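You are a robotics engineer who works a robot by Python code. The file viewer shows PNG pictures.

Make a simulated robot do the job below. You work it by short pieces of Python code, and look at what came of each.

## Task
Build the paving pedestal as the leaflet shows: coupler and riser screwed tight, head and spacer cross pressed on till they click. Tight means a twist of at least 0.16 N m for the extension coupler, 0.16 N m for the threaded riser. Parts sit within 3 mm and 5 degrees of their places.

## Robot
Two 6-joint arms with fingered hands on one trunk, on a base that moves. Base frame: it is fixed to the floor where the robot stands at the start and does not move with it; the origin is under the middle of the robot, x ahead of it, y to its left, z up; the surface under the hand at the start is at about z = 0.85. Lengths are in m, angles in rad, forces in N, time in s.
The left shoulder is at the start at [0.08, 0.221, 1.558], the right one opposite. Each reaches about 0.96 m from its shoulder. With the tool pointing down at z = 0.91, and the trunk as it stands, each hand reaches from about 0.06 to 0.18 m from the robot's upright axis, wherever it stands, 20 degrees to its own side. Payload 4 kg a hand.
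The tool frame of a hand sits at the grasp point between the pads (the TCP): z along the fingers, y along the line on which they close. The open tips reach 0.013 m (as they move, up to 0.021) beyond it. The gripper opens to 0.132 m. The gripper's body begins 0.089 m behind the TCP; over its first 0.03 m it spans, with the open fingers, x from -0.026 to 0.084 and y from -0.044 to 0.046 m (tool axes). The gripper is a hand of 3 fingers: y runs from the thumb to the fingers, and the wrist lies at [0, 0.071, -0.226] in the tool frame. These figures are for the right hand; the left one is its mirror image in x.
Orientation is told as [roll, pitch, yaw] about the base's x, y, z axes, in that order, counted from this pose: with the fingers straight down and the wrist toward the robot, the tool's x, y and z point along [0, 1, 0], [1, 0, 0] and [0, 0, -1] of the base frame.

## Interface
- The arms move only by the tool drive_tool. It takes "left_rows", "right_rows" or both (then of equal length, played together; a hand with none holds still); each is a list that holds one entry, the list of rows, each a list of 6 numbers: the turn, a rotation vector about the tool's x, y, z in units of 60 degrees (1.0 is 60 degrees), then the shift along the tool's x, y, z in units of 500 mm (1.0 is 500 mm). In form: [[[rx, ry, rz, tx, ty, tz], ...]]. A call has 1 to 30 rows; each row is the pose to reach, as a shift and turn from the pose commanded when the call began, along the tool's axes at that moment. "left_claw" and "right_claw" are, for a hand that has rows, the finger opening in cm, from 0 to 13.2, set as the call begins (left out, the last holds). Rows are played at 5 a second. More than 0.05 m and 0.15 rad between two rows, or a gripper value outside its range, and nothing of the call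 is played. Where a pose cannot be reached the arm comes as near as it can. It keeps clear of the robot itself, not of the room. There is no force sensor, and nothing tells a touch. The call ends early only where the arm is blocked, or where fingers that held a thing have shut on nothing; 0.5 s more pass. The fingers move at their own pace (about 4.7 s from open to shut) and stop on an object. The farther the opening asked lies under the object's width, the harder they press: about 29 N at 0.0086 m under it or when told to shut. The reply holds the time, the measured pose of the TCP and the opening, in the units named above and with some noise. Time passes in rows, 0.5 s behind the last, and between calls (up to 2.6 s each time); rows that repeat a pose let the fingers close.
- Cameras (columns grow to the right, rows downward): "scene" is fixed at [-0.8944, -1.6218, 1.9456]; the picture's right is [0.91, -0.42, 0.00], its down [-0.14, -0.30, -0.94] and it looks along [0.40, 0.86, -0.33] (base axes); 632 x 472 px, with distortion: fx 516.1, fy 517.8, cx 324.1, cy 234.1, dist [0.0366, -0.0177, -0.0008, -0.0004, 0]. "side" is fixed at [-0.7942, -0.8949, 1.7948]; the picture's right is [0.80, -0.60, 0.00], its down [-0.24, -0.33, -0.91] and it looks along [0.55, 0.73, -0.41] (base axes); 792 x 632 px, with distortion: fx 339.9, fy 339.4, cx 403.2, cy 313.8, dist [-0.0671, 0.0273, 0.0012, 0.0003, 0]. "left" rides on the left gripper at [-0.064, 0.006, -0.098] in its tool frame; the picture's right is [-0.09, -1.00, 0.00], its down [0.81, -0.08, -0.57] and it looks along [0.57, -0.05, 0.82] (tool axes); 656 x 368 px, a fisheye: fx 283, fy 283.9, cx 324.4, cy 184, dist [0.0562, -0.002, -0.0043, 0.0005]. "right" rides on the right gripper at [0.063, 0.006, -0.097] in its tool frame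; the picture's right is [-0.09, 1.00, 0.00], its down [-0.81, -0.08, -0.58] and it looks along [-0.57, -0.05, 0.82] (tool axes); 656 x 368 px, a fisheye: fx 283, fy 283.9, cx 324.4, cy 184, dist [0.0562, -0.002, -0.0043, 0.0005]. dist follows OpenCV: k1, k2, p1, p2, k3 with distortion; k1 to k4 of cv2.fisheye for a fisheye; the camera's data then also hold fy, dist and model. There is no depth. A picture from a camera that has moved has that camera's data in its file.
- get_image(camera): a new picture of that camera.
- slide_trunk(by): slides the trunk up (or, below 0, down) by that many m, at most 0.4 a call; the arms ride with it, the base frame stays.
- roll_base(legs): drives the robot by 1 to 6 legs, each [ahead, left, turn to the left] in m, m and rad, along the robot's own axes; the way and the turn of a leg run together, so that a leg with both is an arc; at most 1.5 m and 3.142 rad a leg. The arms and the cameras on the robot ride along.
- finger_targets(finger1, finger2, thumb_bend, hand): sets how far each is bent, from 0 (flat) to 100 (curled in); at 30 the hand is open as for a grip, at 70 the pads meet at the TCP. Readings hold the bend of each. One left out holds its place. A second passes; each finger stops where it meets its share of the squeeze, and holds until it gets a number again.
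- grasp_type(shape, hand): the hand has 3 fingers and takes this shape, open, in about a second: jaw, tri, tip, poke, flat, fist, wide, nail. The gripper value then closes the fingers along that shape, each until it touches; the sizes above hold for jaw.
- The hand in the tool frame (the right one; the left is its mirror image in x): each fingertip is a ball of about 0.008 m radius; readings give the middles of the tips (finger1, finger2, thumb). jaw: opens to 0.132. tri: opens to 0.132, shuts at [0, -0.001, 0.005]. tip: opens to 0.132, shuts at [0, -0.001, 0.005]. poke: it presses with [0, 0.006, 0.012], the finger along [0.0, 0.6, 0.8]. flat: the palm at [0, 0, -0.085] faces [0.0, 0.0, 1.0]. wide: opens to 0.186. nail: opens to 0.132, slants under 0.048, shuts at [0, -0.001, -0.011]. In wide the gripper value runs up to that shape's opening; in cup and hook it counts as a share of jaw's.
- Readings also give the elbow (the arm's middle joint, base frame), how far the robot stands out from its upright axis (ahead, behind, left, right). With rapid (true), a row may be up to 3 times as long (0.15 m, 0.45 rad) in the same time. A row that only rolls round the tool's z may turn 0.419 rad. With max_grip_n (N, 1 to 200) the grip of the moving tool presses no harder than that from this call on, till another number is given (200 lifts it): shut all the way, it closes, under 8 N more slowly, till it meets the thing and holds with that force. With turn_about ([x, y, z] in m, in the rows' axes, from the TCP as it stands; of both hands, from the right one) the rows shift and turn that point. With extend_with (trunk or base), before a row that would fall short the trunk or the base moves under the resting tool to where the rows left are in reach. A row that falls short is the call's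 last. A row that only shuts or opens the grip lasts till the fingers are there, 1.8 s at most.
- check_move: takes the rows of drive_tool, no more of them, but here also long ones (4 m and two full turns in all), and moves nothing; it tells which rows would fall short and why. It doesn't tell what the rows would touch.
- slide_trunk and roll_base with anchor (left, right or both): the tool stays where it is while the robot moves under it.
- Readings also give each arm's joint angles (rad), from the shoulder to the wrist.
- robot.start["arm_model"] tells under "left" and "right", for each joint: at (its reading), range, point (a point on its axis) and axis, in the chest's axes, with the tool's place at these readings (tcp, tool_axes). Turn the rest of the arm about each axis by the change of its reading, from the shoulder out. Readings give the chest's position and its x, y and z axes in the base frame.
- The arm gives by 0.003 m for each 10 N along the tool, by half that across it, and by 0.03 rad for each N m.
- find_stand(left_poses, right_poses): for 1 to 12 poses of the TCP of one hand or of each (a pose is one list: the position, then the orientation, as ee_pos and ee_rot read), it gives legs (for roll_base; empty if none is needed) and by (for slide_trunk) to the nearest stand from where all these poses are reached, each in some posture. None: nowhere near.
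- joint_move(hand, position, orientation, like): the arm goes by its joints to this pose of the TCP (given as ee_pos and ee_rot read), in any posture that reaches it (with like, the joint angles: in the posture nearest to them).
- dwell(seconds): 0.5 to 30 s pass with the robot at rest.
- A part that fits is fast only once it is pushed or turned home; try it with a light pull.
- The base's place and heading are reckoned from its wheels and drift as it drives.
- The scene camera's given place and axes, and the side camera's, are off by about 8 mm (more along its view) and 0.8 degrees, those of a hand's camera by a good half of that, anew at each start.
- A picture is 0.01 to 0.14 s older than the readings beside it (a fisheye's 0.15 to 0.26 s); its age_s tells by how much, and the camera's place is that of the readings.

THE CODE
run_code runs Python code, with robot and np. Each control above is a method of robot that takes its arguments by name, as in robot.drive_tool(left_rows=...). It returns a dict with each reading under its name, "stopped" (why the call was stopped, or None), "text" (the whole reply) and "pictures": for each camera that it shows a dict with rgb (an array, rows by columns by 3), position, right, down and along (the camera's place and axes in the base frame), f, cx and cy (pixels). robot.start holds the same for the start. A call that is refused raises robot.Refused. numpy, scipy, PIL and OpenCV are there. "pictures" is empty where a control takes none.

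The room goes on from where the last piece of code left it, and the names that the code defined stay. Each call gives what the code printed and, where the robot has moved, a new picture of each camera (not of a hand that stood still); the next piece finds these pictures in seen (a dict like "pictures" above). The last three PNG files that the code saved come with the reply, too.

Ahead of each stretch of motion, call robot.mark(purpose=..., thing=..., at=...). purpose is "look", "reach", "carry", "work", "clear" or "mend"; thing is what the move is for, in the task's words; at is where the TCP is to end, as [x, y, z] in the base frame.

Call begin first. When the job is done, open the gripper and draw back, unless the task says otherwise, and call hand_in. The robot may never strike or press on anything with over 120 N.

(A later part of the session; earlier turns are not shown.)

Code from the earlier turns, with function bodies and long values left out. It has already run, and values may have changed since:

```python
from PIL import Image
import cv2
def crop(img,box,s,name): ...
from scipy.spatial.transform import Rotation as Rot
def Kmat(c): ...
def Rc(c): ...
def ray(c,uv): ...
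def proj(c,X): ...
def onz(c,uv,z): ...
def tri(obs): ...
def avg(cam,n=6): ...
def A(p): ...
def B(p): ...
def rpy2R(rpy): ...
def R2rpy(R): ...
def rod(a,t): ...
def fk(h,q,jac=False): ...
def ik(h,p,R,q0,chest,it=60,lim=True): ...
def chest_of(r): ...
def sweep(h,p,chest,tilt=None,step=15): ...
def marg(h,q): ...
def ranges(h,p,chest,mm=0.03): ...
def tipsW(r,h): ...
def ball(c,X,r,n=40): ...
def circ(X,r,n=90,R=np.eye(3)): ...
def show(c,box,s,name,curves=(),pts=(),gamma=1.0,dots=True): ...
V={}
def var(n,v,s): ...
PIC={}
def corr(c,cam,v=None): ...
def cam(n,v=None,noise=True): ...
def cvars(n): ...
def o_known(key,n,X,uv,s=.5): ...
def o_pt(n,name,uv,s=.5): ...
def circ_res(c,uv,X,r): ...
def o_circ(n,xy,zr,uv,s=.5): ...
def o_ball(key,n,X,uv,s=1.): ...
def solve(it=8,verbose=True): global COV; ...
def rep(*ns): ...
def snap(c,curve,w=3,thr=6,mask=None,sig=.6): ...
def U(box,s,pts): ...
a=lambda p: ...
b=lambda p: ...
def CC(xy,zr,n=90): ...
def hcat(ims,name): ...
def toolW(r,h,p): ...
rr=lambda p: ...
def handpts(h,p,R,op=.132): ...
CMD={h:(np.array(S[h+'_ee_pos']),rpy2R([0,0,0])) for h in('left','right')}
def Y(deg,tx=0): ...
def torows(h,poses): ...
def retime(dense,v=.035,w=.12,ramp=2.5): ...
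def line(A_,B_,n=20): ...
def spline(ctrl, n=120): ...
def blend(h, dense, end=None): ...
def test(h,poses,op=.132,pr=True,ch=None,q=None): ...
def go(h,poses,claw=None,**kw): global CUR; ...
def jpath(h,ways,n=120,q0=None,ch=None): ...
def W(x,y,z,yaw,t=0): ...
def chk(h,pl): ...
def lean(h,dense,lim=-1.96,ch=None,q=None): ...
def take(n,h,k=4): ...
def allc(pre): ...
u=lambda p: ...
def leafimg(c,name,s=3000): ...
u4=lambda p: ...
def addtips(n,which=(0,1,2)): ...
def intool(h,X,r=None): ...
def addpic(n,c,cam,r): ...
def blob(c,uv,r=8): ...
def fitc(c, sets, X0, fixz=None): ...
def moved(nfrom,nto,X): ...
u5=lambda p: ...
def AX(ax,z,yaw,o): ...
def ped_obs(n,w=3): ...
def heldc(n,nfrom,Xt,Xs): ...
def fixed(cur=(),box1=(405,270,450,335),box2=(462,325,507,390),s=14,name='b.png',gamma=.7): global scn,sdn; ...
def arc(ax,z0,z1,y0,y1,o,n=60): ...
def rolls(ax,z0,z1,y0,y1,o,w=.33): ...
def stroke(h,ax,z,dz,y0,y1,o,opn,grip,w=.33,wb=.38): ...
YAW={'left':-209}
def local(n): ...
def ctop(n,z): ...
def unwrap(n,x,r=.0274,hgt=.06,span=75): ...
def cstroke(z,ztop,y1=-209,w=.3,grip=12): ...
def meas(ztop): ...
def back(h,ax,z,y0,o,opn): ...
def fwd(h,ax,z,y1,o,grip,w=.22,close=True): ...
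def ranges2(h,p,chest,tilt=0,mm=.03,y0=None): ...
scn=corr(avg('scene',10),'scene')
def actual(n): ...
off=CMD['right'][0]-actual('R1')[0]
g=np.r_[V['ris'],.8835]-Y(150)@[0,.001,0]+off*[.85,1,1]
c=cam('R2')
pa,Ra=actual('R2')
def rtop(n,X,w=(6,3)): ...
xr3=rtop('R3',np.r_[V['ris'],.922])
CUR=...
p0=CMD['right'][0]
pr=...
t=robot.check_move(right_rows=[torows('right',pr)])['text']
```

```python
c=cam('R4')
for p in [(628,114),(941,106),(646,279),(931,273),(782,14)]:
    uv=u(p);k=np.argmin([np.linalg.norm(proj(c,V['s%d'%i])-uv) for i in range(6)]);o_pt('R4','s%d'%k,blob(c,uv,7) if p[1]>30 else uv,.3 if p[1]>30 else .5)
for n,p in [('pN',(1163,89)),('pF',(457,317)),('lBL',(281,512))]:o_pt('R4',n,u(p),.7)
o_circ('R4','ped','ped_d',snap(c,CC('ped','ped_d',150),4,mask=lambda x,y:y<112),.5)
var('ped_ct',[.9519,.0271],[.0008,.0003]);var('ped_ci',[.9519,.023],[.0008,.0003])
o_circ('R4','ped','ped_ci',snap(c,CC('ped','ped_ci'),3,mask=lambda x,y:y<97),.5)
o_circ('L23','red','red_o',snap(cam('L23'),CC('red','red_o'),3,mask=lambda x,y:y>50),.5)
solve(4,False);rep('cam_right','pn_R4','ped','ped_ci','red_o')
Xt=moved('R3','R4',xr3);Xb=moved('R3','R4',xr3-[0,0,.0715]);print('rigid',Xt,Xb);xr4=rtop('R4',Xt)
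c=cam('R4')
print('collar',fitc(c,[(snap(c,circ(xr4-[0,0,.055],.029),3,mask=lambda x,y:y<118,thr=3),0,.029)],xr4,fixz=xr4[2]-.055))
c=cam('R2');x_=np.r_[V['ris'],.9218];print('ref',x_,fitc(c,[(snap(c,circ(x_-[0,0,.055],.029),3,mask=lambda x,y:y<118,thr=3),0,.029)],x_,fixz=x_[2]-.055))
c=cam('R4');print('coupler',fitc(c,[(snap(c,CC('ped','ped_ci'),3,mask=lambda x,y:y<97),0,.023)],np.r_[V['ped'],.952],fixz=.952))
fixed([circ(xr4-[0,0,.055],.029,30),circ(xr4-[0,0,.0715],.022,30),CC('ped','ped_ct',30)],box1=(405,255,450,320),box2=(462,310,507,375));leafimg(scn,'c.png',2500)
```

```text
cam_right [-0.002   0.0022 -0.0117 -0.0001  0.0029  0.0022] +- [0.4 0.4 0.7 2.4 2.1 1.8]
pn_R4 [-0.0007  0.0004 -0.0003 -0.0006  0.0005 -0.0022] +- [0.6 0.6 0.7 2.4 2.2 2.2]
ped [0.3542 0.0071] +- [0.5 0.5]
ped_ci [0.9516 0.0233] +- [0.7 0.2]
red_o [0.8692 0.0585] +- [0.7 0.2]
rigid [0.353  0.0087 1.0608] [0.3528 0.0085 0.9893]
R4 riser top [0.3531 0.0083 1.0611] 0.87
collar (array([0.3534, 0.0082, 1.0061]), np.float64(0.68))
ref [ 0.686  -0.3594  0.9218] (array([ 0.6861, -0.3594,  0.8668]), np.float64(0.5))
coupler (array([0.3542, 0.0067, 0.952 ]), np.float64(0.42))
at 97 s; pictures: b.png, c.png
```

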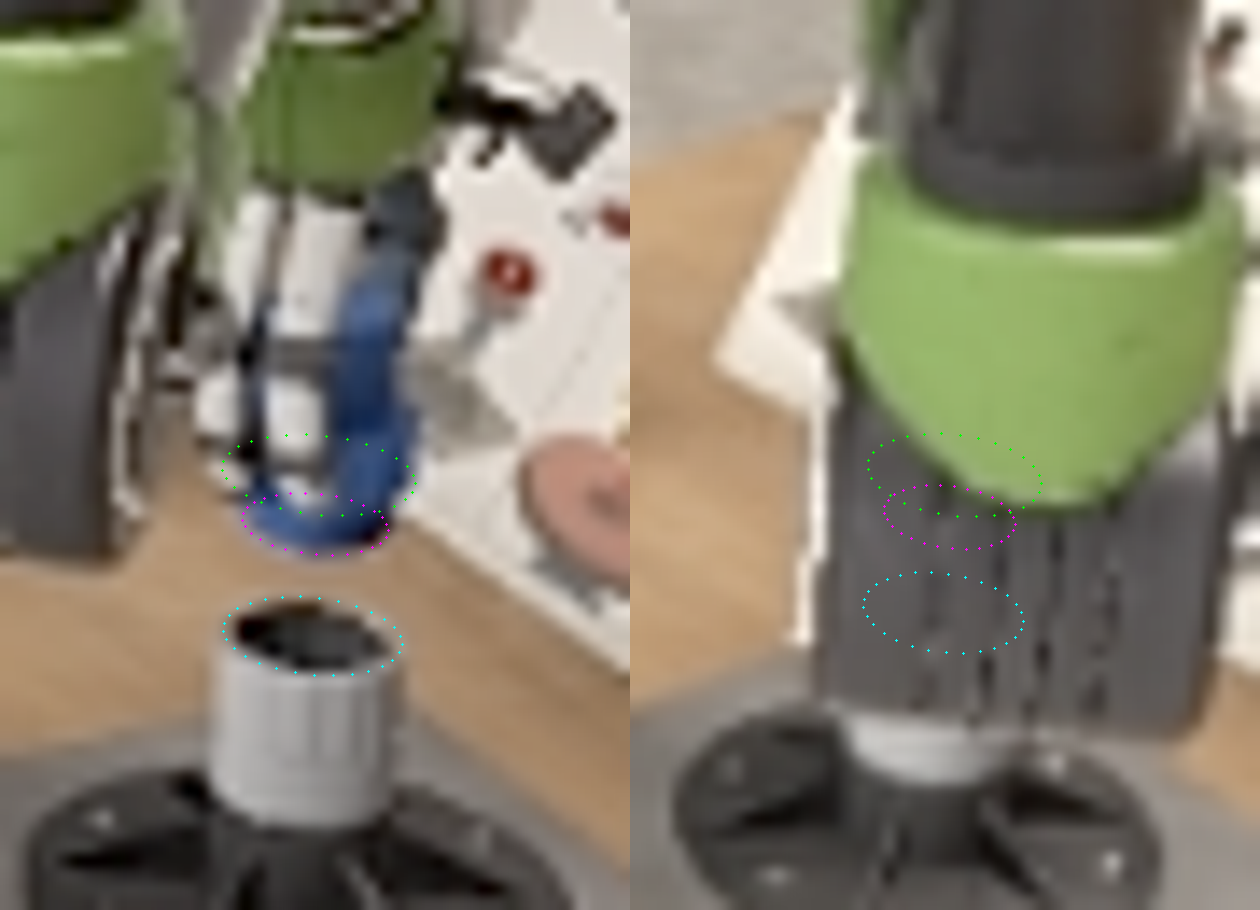

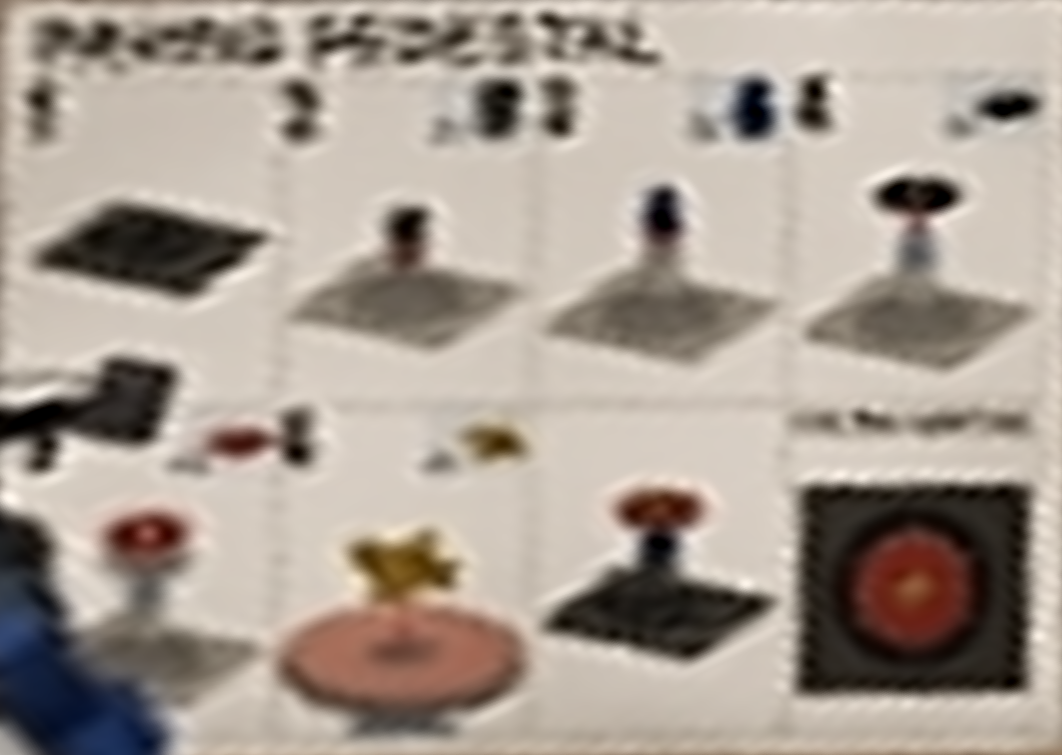

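```python
orr=np.array([-.0001,.0002,0])
pa,Ra=actual('R4');print((xr4-pa)@Ra)
axr=CMD['right'][0]+CMD['right'][1]@orr+[.0008,-.0013,0]
pr=retime(line(CMD['right'],AX(axr,.990,212,orr)),.014)+retime(line(AX(axr,.990,212,orr),AX(axr,.9765,212,orr)),.005,ramp=1)
test('right',pr[-1:]);go('right',pr)
YAW['right']=212;NR=[5];UR=[]
def unwrapr(n,x):
    # collar's top face and flank, unrolled
    c=cam(n);d=c['position']-x;a0=np.arctan2(d[1],d[0]);aa,ss=np.meshgrid(a0+np.radians(np.linspace(-75,75,1200)),np.linspace(-.005,.028,200))
    r_=.029+np.minimum(ss,0);z=x[2]-.0358-np.maximum(ss,0)
    m=proj(c,np.c_[(x[0]+r_*np.cos(aa)).ravel(),(x[1]+r_*np.sin(aa)).ravel(),z.ravel()]).reshape(*aa.shape,2).astype(np.float32)
    im=cv2.remap(c['rgb'],m[...,0],m[...,1],cv2.INTER_CUBIC).astype(float);im=np.clip(im*230/np.percentile(im,97),0,255).astype(np.uint8);im[:8,::80]=[255,0,0];return im
def measr(z):
    n='R%d'%NR[0];NR[0]+=1;take(n,'right');local(n);x=rtop(n,np.r_[V['ped'],z],(8,4,3));UR.append(unwrapr(n,x));Image.fromarray(np.vstack(UR[-4:])).save('a.png');return n,x
n,x=measr(1.0165);print('rigid',moved('R4',n,xr4))
show(cam(n),(130,0,530,290),3.2,'c.png',[circ(x,.0189)],gamma=.6);fixed(box1=(405,255,450,320),box2=(462,310,507,375))
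```

```text
[ 0.001   0.0017 -0.0382]
[0.356 0.007 0.976] [   0.    0. -148.] [-0.73 -0.25  0.    1.9  -0.13 -0.96 -2.94] e0.0000 m0.06 leaf0.172 zmin0.964
t 99.1 stopped None pos [0.3552, 0.0074, 0.9787] rpy [   0.1   -0.2 -148.2] err mm [-0.6  0.2  2.2] mrad [-2.4  2.  -2.9] open 0.0513 [[0.0112, 0.0331, 0.0049], [-0.012, 0.0332, 0.0053], [0.0003, -0.0344, 0.0037]] q [-0.73, -0.253, 0.0, 1.902, -0.138, -0.967, -2.93] chest [0.0027, 0.0011, 1.5878]
local 3 52 [-1.3602 -0.1869  0.0389 -0.5437  0.8872  1.5506]
R5 riser top [0.3538 0.0077 1.0173] 0.79
rigid [0.3532 0.007  1.0172]
at 99 s; pictures: scene, right, side, a.png, c.png, b.png
```

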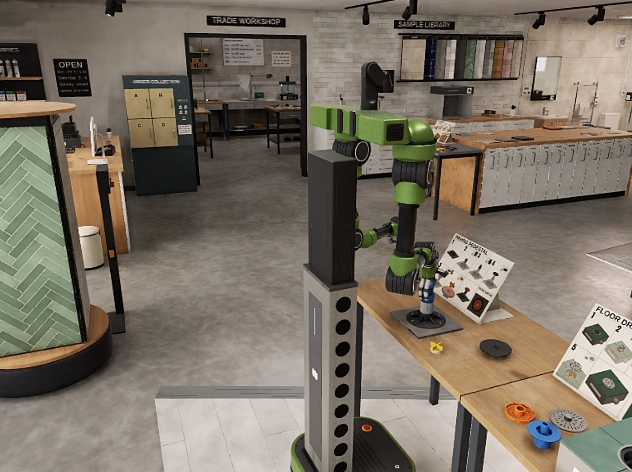

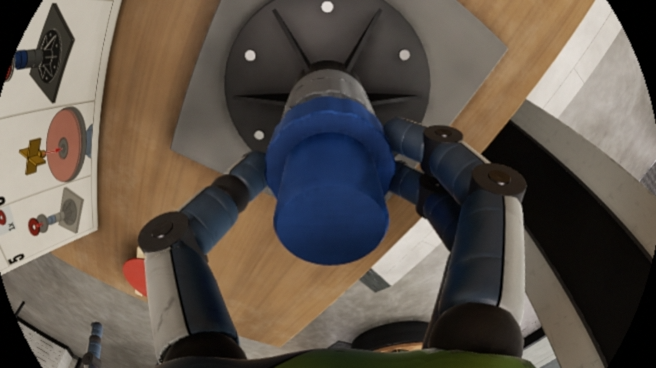

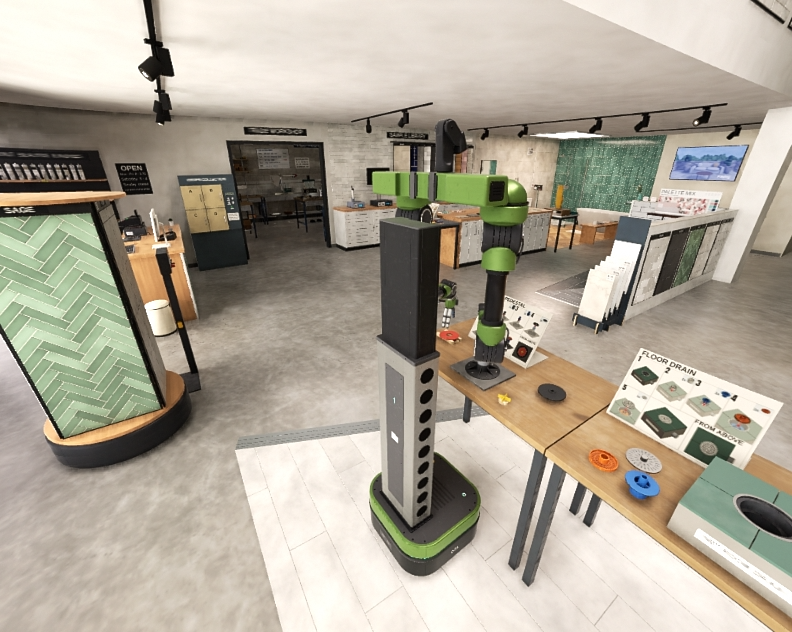

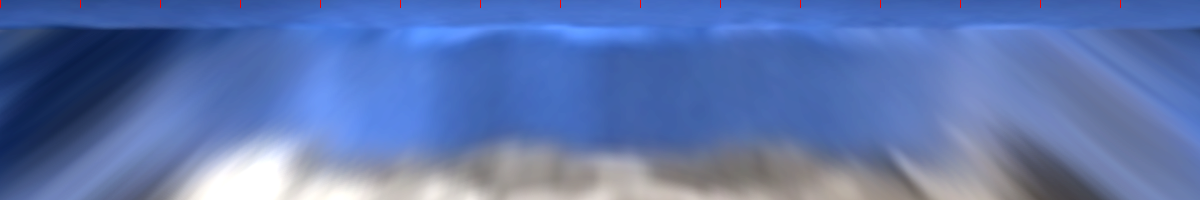

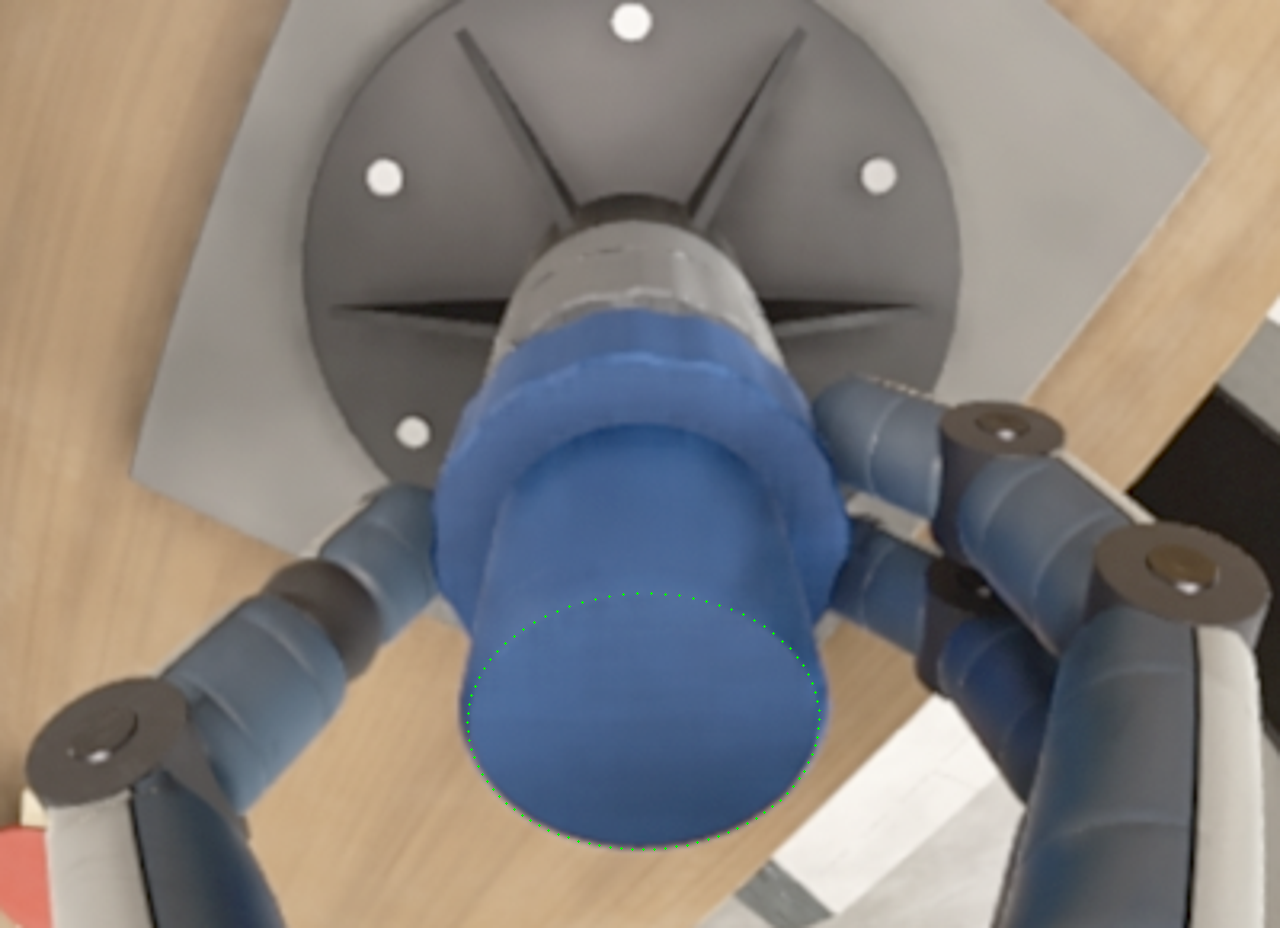

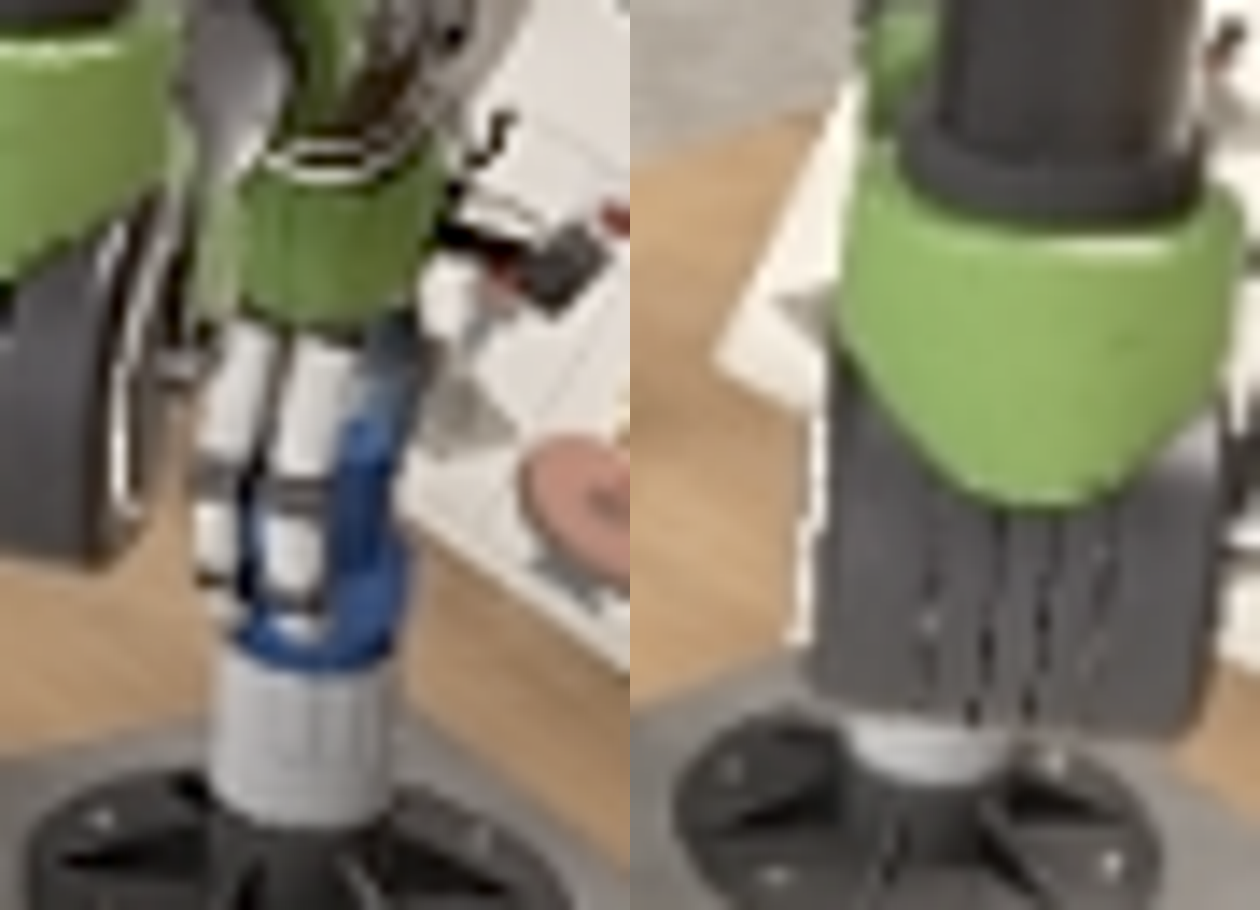

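```python
pr=rolls(axr,.9765,.9754,212,111,orr,.2);test('right',pr[-2:]);t=robot.check_move(right_rows=[torows('right',pr)])['text'];print(t)
if t.startswith('every'):
    robot.mark(purpose='work',thing='threaded riser',at=[float(axr[0]),float(axr[1]),.966])
    go('right',pr);YAW['right']=111
    n,x=measr(1.016)
    show(cam(n),(130,0,530,290),3.2,'c.png',[circ(x,.0189)],gamma=.6);fixed(box1=(405,255,450,320),box2=(462,310,507,375))
```

```text
[0.356 0.007 0.975] [  0.   0. 118.] [-0.88 -0.01  0.    1.67 -0.67 -1.89 -1.32] e0.0000 m0.12 leaf0.191 zmin0.962
[0.356 0.007 0.975] [  0.   0. 111.] [-0.87  0.01  0.    1.64 -0.65 -1.95 -1.23] e0.0000 m0.06 leaf0.199 zmin0.962
every row is in reach
right fingertips at the last pose, as now bent (base frame): [[0.331, 0.033, 0.971], [0.354, 0.041, 0.971], [0.367, -0.026, 0.972]]
t 101.6 stopped None pos [0.3548, 0.0071, 0.9781] rpy [  0.1   0.1 111.2] err mm [-0.8  0.1  2.7] mrad [-1.7  1.5  2.7] open 0.0512 [[0.0112, 0.0331, 0.0049], [-0.012, 0.0332, 0.0053], [-0.0005, -0.0346, 0.0035]] q [-0.869, 0.005, 0.0, 1.649, -0.653, -1.951, -1.227] chest [0.0022, 0.0005, 1.5889]
local 3 53 [-0.3046  0.6659 -0.0693 -0.0873  0.2558  5.4218]
R6 riser top [0.3555 0.0075 1.0161] 0.64
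at 102 s; pictures: scene, right, side, a.png, c.png, b.png
```

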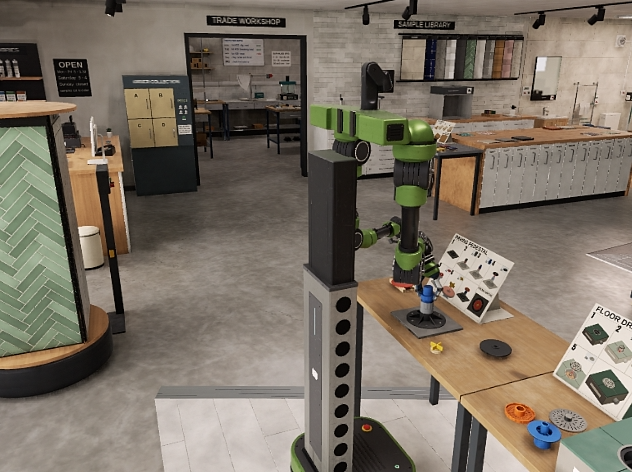

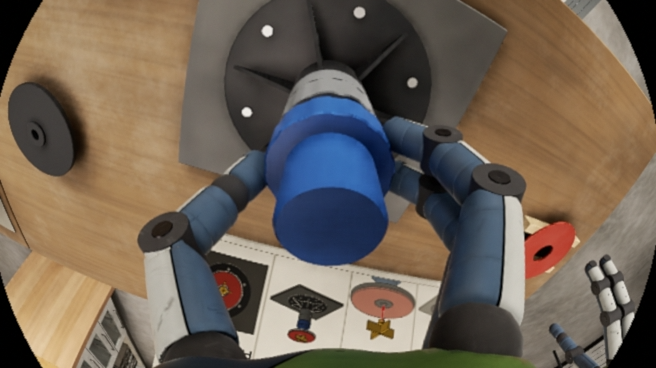

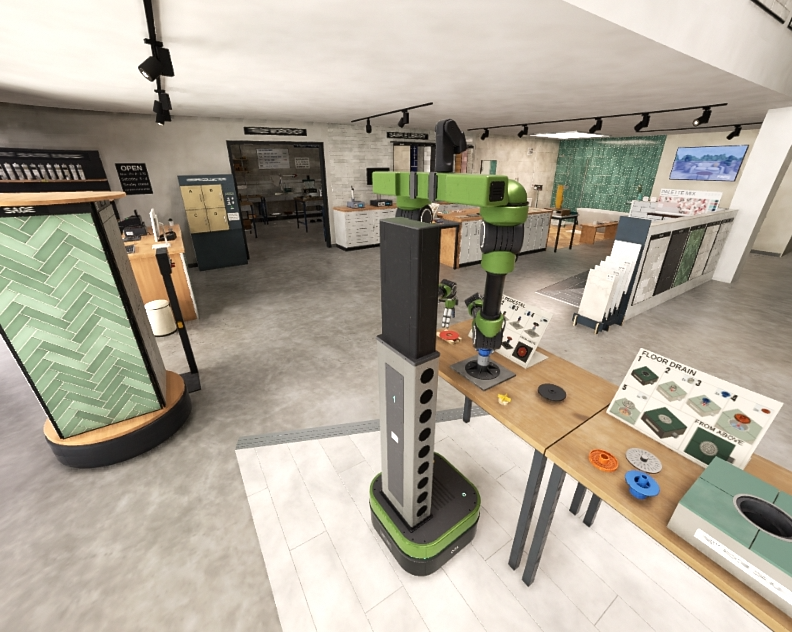

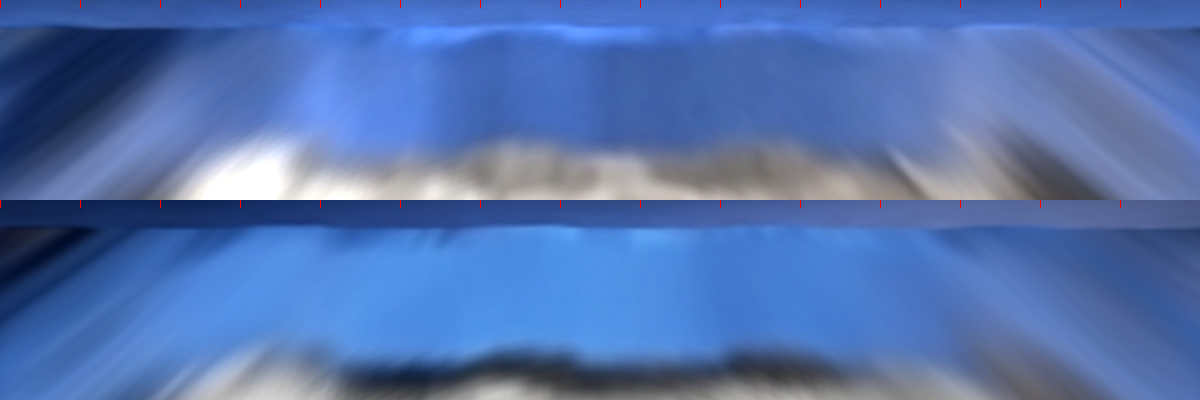

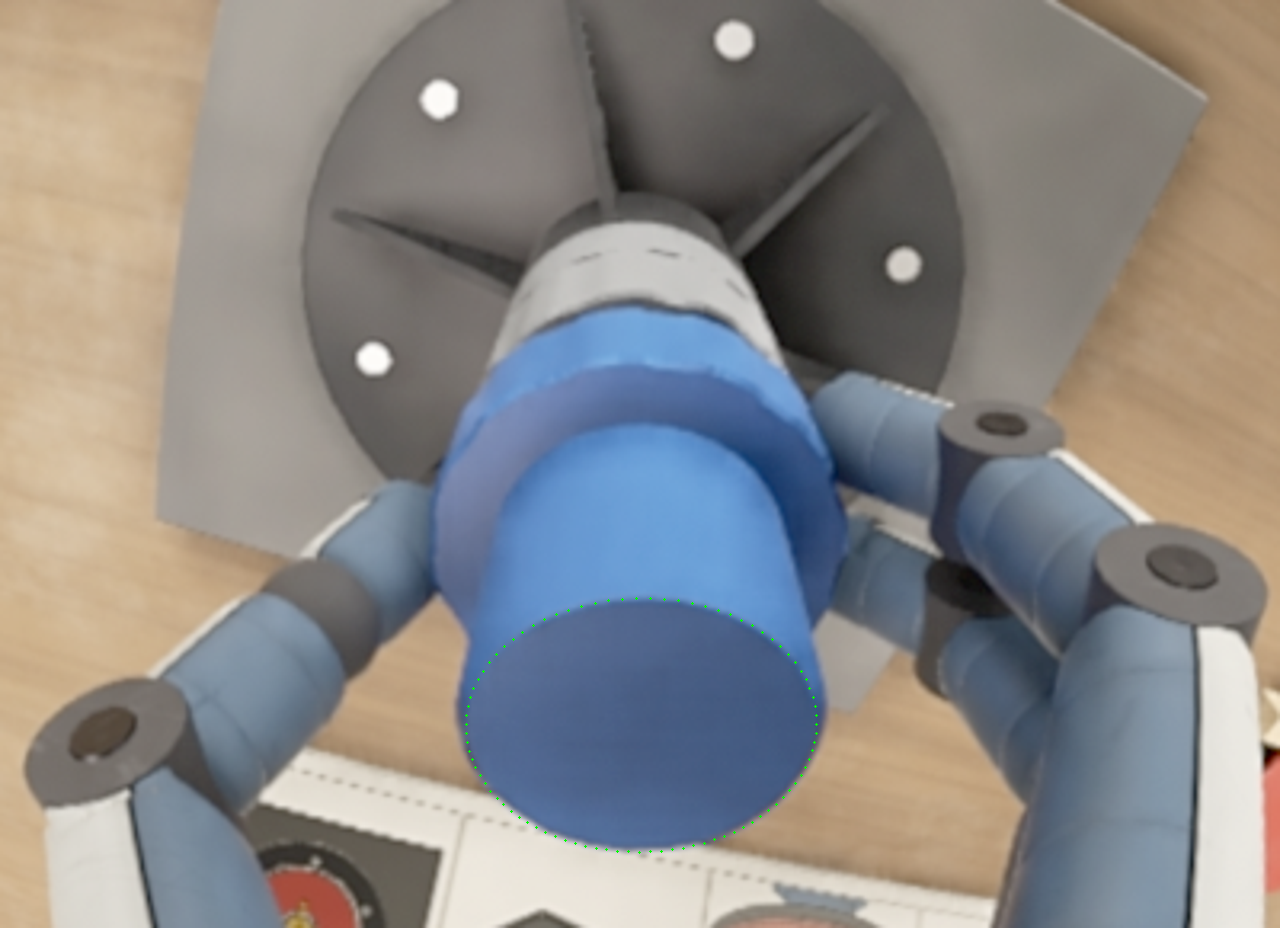

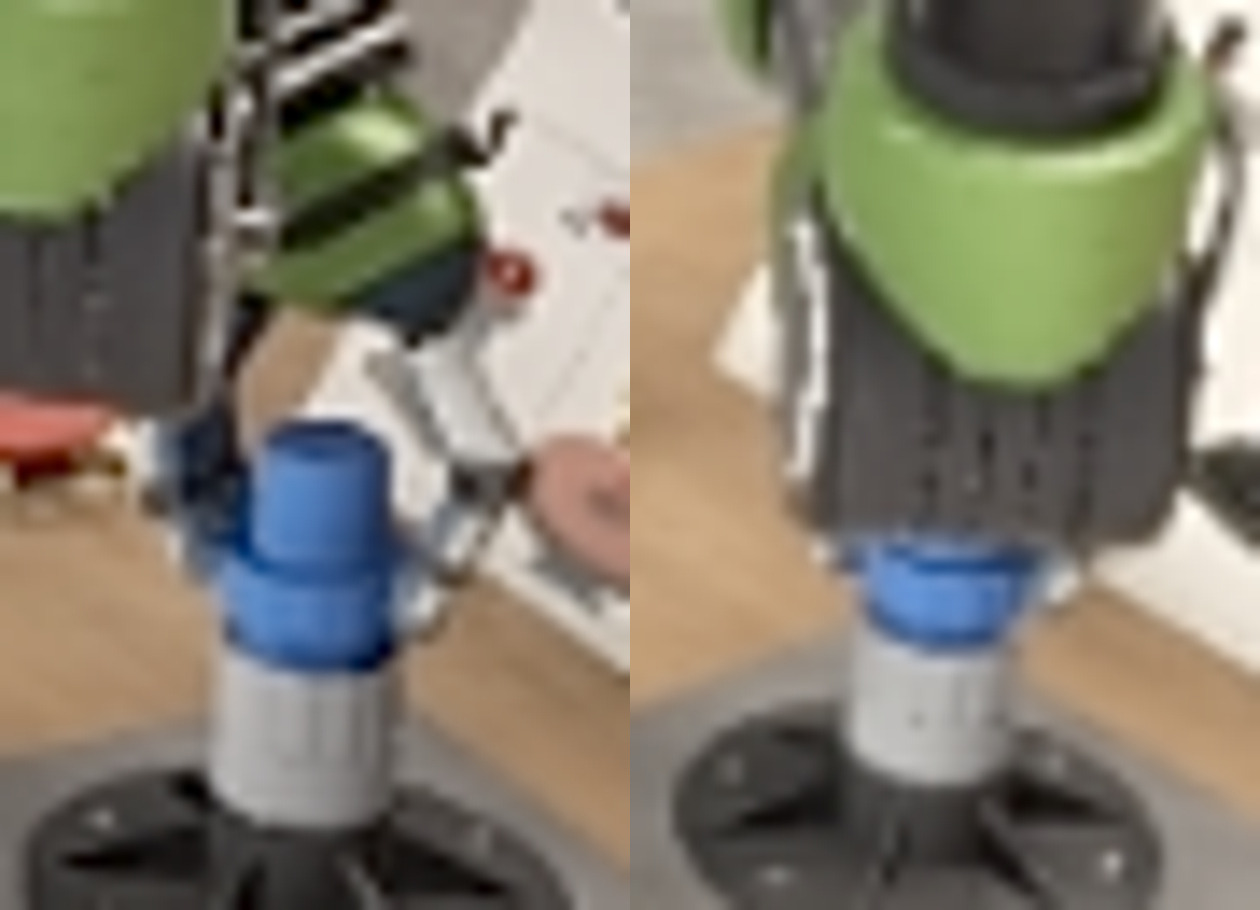

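```python
ogr=np.array([0,.0008,0]);TOT=[101];ZT=[1.0161]
def rstroke(w=.3,y1=108,grip=12):
    z=.9765-.004*TOT[0]/360
    back('right',axr,z,213,ogr,6.5)
    if CUR['stopped']:return False
    fwd('right',axr,z,y1,ogr,grip,w=w)
    if CUR['stopped']:return False
    TOT[0]+=213-y1;ze=1.0173-.004*TOT[0]/360;n,x=measr(ze);ZT.append(x[2])
    lag=Rot.from_matrix(rpy2R(CUR['right_ee_rot'])@CMD['right'][1].T).as_rotvec()[2]
    print('== total',TOT[0],'expected',round(ze,4),'seen',x[2].round(4),'lag',lag.round(4))
    return lag<.008 and abs(x[2]-ze)<.0012
test('right',[AX(axr,.975,108,ogr)]+[AX(axr,.975,y,ogr) for y in(140,170,200,213)])
for i in range(4):
    if not rstroke():break
fixed(box1=(405,255,450,320),box2=(462,310,507,375))
```

```text
[0.356 0.006 0.975] [  0.   0. 108.] [-0.86  0.02  0.    1.63 -0.64 -1.97 -1.18] e0.0000 m0.03 leaf0.202 zmin0.962
[0.356 0.007 0.975] [  0.   0. 140.] [-0.89 -0.08  0.    1.74 -0.7  -1.65 -1.61] e0.0000 m0.36 leaf0.171 zmin0.962
[0.356 0.007 0.975] [  0.   0. 170.] [-0.86 -0.17  0.    1.83 -0.61 -1.3  -2.05] e0.0000 m0.70 leaf0.157 zmin0.962
[0.356 0.007 0.975] [   0.    0. -160.] [-0.77 -0.24  0.    1.88 -0.32 -1.02 -2.64] e0.0000 m0.36 leaf0.163 zmin0.962
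[0.356 0.008 0.975] [   0.    0. -147.] [-0.72 -0.25  0.    1.89 -0.11 -0.95 -2.96] e0.0000 m0.04 leaf0.171 zmin0.962
t 105.1 stopped None pos [0.3543, 0.0072, 0.976] rpy [   0.1    0.3 -146.8] err mm [-1.9 -0.4  0.6] mrad [ 2.4 -5.6  2.6] open 0.0643 [[0.0124, 0.0401, 0.0045], [-0.0121, 0.0397, 0.0055], [0.0008, -0.0416, 0.004]] q [-0.723, -0.26, 0.0, 1.901, -0.115, -0.944, -2.964] chest [0.0021, 0.0002, 1.5883]
t 108.1 stopped None pos [0.3533, 0.0059, 0.9753] rpy [  0.1   0.  107.8] err mm [-2.5 -0.5  1.1] mrad [-0.6  1.9 -3. ] open 0.0506 [[0.0116, 0.0337, 0.0055], [-0.012, 0.0329, 0.0048], [0.0002, -0.0337, 0.0034]] q [-0.86, 0.01, 0.0, 1.635, -0.635, -1.972, -1.178] chest [0.0025, 0.001, 1.5871]
local 3 52 [-0.8427  1.194  -0.4994  0.3453  0.5528  9.1071]
R7 riser top [0.3555 0.0075 1.0149] 0.63
== total 206 expected 1.015 seen 1.0149 lag -0.003
t 110.9 stopped None pos [0.3542, 0.0067, 0.975] rpy [   0.1    0.2 -147.2] err mm [-2.  -0.9  0.8] mrad [ 0.5 -4.4 -3.4] open 0.0646 [[0.0124, 0.0401, 0.0041], [-0.0124, 0.0402, 0.0054], [-0.0002, -0.0411, 0.0045]] q [-0.724, -0.257, 0.0, 1.894, -0.124, -0.944, -2.957] chest [0.0021, 0.0001, 1.5875]
t 113.9 stopped None pos [0.3548, 0.0065, 0.9739] rpy [  0.3  -0.1 107.9] err mm [-1.   0.1  0.9] mrad [-0.6  5.1 -2. ] open 0.0517 [[0.012, 0.0346, 0.0052], [-0.0122, 0.034, 0.005], [0.0, -0.0341, 0.0032]] q [-0.862, 0.014, 0.0, 1.627, -0.637, -1.97, -1.178] chest [0.0024, 0.0019, 1.5883]
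local 3 52 [-0.6381  2.0155 -1.1303  0.5408  0.4454 14.0274]
R8 riser top [0.3559 0.0083 1.0137] 0.71
== total 311 expected 1.0138 seen 1.0137 lag -0.002
t 116.8 stopped None pos [0.3547, 0.0074, 0.9737] rpy [   0.     0.1 -147. ] err mm [-1.5 -0.2  0.7] mrad [ 0.5 -0.8 -0.4] open 0.0643 [[0.0122, 0.0392, 0.0049], [-0.0119, 0.0406, 0.0057], [-0.0007, -0.0414, 0.0044]] q [-0.721, -0.255, 0.0, 1.89, -0.115, -0.944, -2.96] chest [0.0025, 0.0011, 1.5882]
t 120.2 stopped None pos [0.354, 0.0049, 0.9724] rpy [  0.2  -0.1 108.1] err mm [-1.8 -1.5  0.5] mrad [-0.3  4.1  2. ] open 0.0509 [[0.0111, 0.0332, 0.0047], [-0.0125, 0.0343, 0.005], [-0.0002, -0.0343, 0.0041]] q [-0.86, 0.014, 0.0, 1.623, -0.635, -1.967, -1.178] chest [0.0025, 0.0015, 1.5882]
local 3 52 [-0.9967  1.6582  0.556   0.8823  1.1155  1.0737]
R9 riser top [0.3554 0.0073 1.0126] 0.65
== total 416 expected 1.0127 seen 1.0126 lag 0.002
t 123.7 stopped None pos [0.3561, 0.007, 0.973] rpy [   0.1   -0.1 -147.1] err mm [-0.1 -0.6  1.1] mrad [-2.8  0.6 -1.4] open 0.0639 [[0.0125, 0.0402, 0.0051], [-0.0117, 0.0397, 0.0056], [0.0, -0.0413, 0.0043]] q [-0.723, -0.255, 0.0, 1.887, -0.12, -0.942, -2.958] chest [0.0025, 0.0012, 1.5883]
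t 126.7 stopped None pos [0.354, 0.0053, 0.9709] rpy [  0.1  -0.1 108.1] err mm [-1.8 -1.1  0.2] mrad [1.6 1.6 1. ] open 0.0509 [[0.0122, 0.033, 0.0058], [-0.0116, 0.0338, 0.0046], [-0.0002, -0.0344, 0.004]] q [-0.862, 0.009, 0.0, 1.625, -0.634, -1.96, -1.173] chest [0.0024, 0.0019, 1.5885]
local 4 51 [ 0.5957  0.8224 -0.3585  0.4356 -0.3034 14.3255]
R10 riser top [0.3553 0.0073 1.0117] 0.61
== total 521 expected 1.0115 seen 1.0117 lag 0.001
at 127 s; pictures: scene, right, side, a.png, b.png
```

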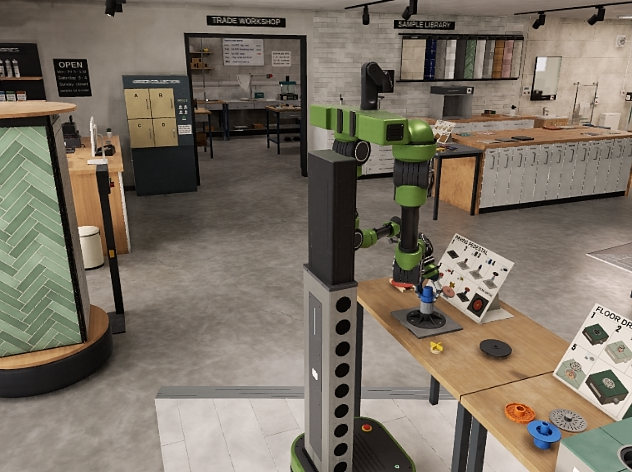

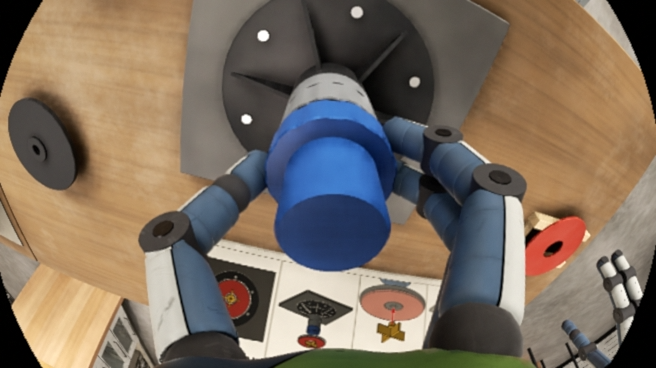

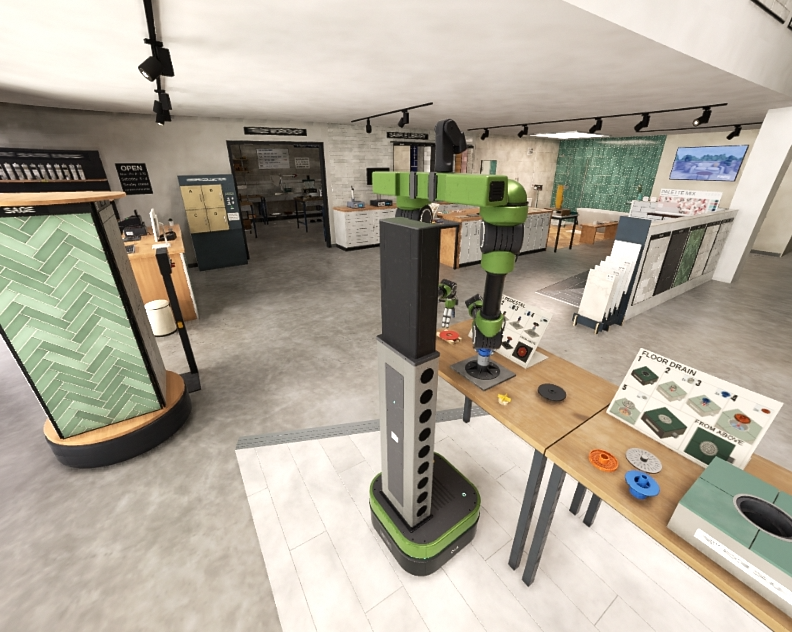

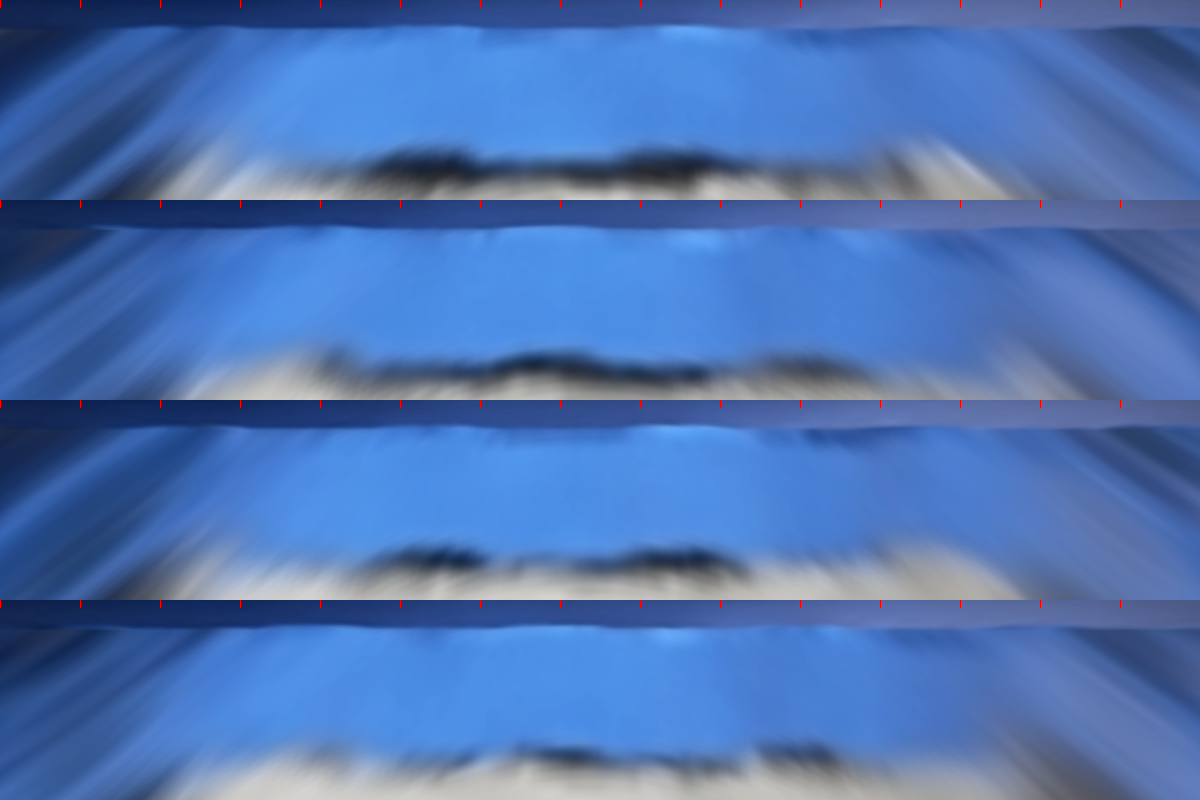

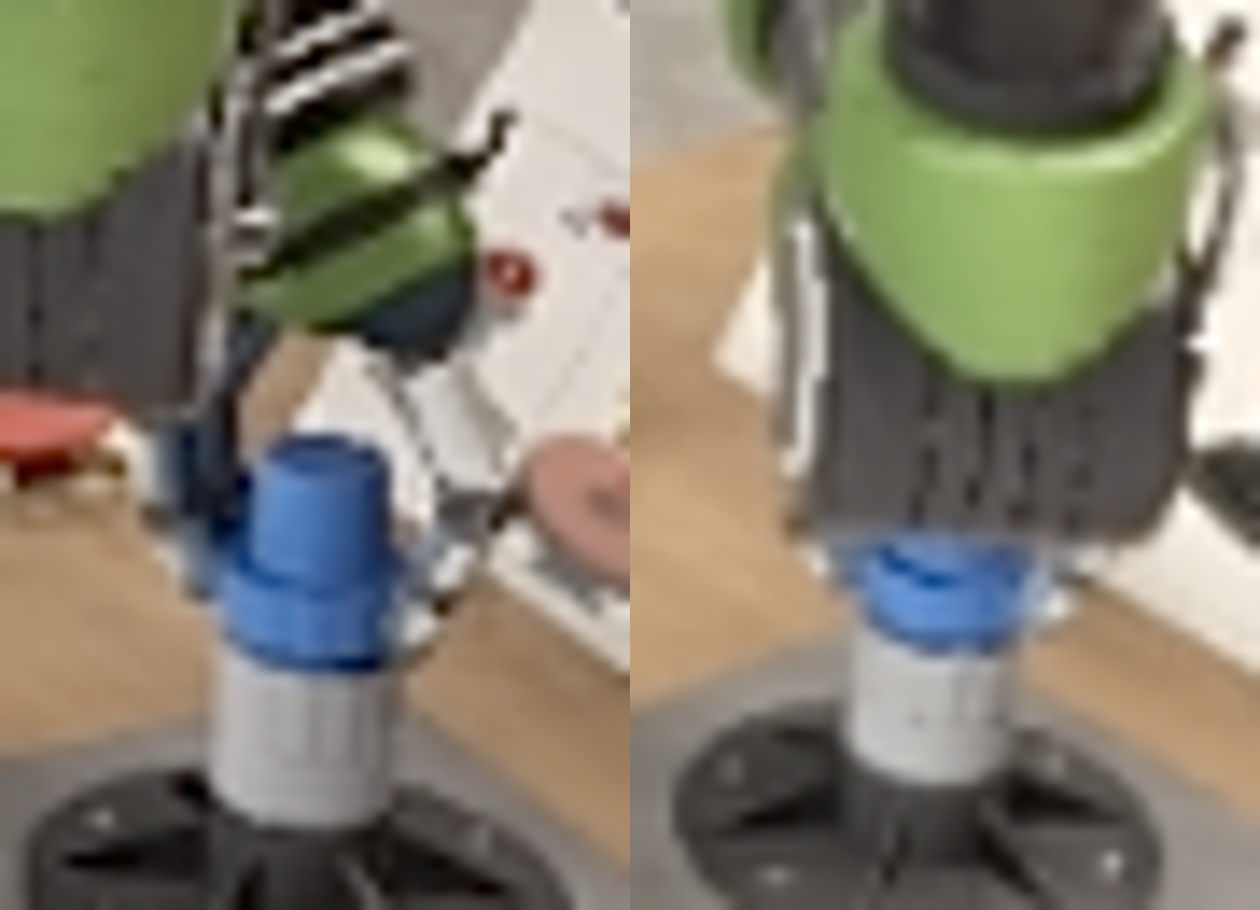

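```python
for i in range(5):
    ok=rstroke(w=.3 if i<2 else .26)
    if not ok or abs(ZT[-1]-(1.0173-.004*TOT[0]/360))>.0007:break
fixed(box1=(405,255,450,320),box2=(462,310,507,375))
Image.fromarray(np.vstack(UR[-6:])).save('a.png')
```

```text
t 129.5 stopped None pos [0.3552, 0.0065, 0.9707] rpy [   0.1    0.3 -147.1] err mm [-1.  -1.1 -0. ] mrad [ 1.6 -6.1 -2.4] open 0.0643 [[0.0124, 0.0397, 0.0045], [-0.0121, 0.0403, 0.0053], [0.0003, -0.0413, 0.0038]] q [-0.723, -0.258, 0.0, 1.883, -0.12, -0.93, -2.957] chest [0.0021, 0.0005, 1.5876]
t 132.5 stopped None pos [0.3536, 0.0061, 0.9693] rpy [  0.   -0.2 107.9] err mm [-2.2 -0.3 -0.2] mrad [ 2.9  0.9 -2. ] open 0.0511 [[0.0118, 0.0332, 0.0046], [-0.0124, 0.0341, 0.0052], [0.0002, -0.0342, 0.004]] q [-0.864, 0.009, 0.0, 1.623, -0.635, -1.96, -1.169] chest [0.002, 0.0008, 1.5871]
local 3 52 [-1.287   2.6583  0.0854  0.1835  0.7412 12.6701]
R11 riser top [0.3553 0.0072 1.0104] 0.73
== total 626 expected 1.0103 seen 1.0104 lag -0.002
t 135.4 stopped None pos [0.3551, 0.0083, 0.9707] rpy [   0.2    0.3 -147. ] err mm [-1.1  0.7  1.2] mrad [ 0.2 -5.8 -0.4] open 0.0639 [[0.0117, 0.0402, 0.0052], [-0.0116, 0.0408, 0.0056], [-0.0002, -0.0409, 0.0043]] q [-0.724, -0.257, 0.0, 1.88, -0.122, -0.929, -2.957] chest [0.0026, 0.0004, 1.588]
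t 138.4 stopped None pos [0.3546, 0.007, 0.968] rpy [  0.2   0.  108. ] err mm [-1.2  0.6 -0.4] mrad [-1.2  3.8  0. ] open 0.0505 [[0.0122, 0.0322, 0.0049], [-0.0124, 0.0338, 0.004], [0.0001, -0.0323, 0.0043]] q [-0.86, 0.012, 0.0, 1.614, -0.634, -1.958, -1.169] chest [0.0024, 0.0023, 1.5878]
local 3 52 [-0.3749  1.42   -0.7552  0.1017  0.1141  9.8893]
R12 riser top [0.3556 0.0074 1.0093] 0.73
== total 731 expected 1.0092 seen 1.0093 lag 0.0
t 141.2 stopped None pos [0.3555, 0.0068, 0.9675] rpy [  -0.1    0.2 -147.1] err mm [-0.7 -0.8 -0.9] mrad [ 2.5 -2.  -2.4] open 0.0644 [[0.0116, 0.0396, 0.0049], [-0.0128, 0.0397, 0.005], [-0.0007, -0.0417, 0.0036]] q [-0.721, -0.257, 0.0, 1.876, -0.119, -0.925, -2.958] chest [0.0017, 0.0001, 1.588]
t 144.4 stopped None pos [0.3545, 0.0056, 0.9677] rpy [  0.2   0.3 107.9] err mm [-1.3 -0.8  0.5] mrad [-5.7  1.3 -1. ] open 0.0506 [[0.0124, 0.0321, 0.0053], [-0.0119, 0.0334, 0.0047], [-0.0002, -0.0344, 0.0033]] q [-0.866, 0.012, 0.0, 1.609, -0.637, -1.958, -1.162] chest [0.0031, 0.0023, 1.5886]
local 4 50 [-0.3399  1.546   0.2906  0.9125  0.4773 14.6774]
R13 riser top [0.3555 0.0076 1.0079] 0.6
== total 836 expected 1.008 seen 1.0079 lag -0.001
t 147.3 stopped None pos [0.3549, 0.006, 0.9691] rpy [   0.1    0.2 -147.1] err mm [-1.3 -1.6  1.9] mrad [ 0.8 -3.1 -1.4] open 0.0644 [[0.012, 0.0404, 0.0051], [-0.0123, 0.0399, 0.0056], [-0.0005, -0.0406, 0.0038]] q [-0.721, -0.257, 0.0, 1.874, -0.117, -0.925, -2.962] chest [0.0019, 0.001, 1.5882]
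t 150.5 stopped None pos [0.3542, 0.005, 0.9674] rpy [  0.    0.2 107.7] err mm [-1.6 -1.4  1.4] mrad [-2.9 -0.9 -6. ] open 0.0515 [[0.0119, 0.0334, 0.0052], [-0.0124, 0.0341, 0.0049], [-0.0004, -0.0341, 0.0028]] q [-0.864, 0.01, 0.0, 1.611, -0.632, -1.955, -1.159] chest [0.0026, 0.0029, 1.5866]
local 3 51 [-0.9234  1.4531 -0.1322  0.6088  1.0592 10.344 ]
R14 riser top [0.3554 0.0077 1.0068] 0.61
== total 941 expected 1.0068 seen 1.0068 lag -0.006
t 153.3 stopped None pos [0.3545, 0.0071, 0.9664] rpy [   0.1    0.3 -147.2] err mm [-1.7 -0.5  0.4] mrad [ 1.  -5.3 -3.4] open 0.0646 [[0.0122, 0.0406, 0.0051], [-0.0122, 0.0392, 0.0054], [-0.0005, -0.0415, 0.0044]] q [-0.723, -0.257, 0.0, 1.869, -0.124, -0.92, -2.953] chest [0.0014, -0.0001, 1.5886]
t 156.5 stopped None pos [0.3542, 0.0056, 0.9651] rpy [ -0.2   0.2 107.9] err mm [-1.6 -0.8  0.2] mrad [-1.9 -3.8 -2. ] open 0.0511 [[0.0123, 0.033, 0.005], [-0.0116, 0.0339, 0.0044], [-0.0004, -0.0329, 0.0024]] q [-0.864, 0.01, 0.0, 1.607, -0.634, -1.95, -1.157] chest [0.0022, 0.0024, 1.589]
local 3 50 [-0.3481  1.2724  0.8433  0.4395  0.5139  9.7319]
R15 riser top [0.3554 0.0075 1.0057] 0.62
== total 1046 expected 1.0057 seen 1.0057 lag -0.002
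at 157 s; pictures: scene, right, side, b.png, a.png
```

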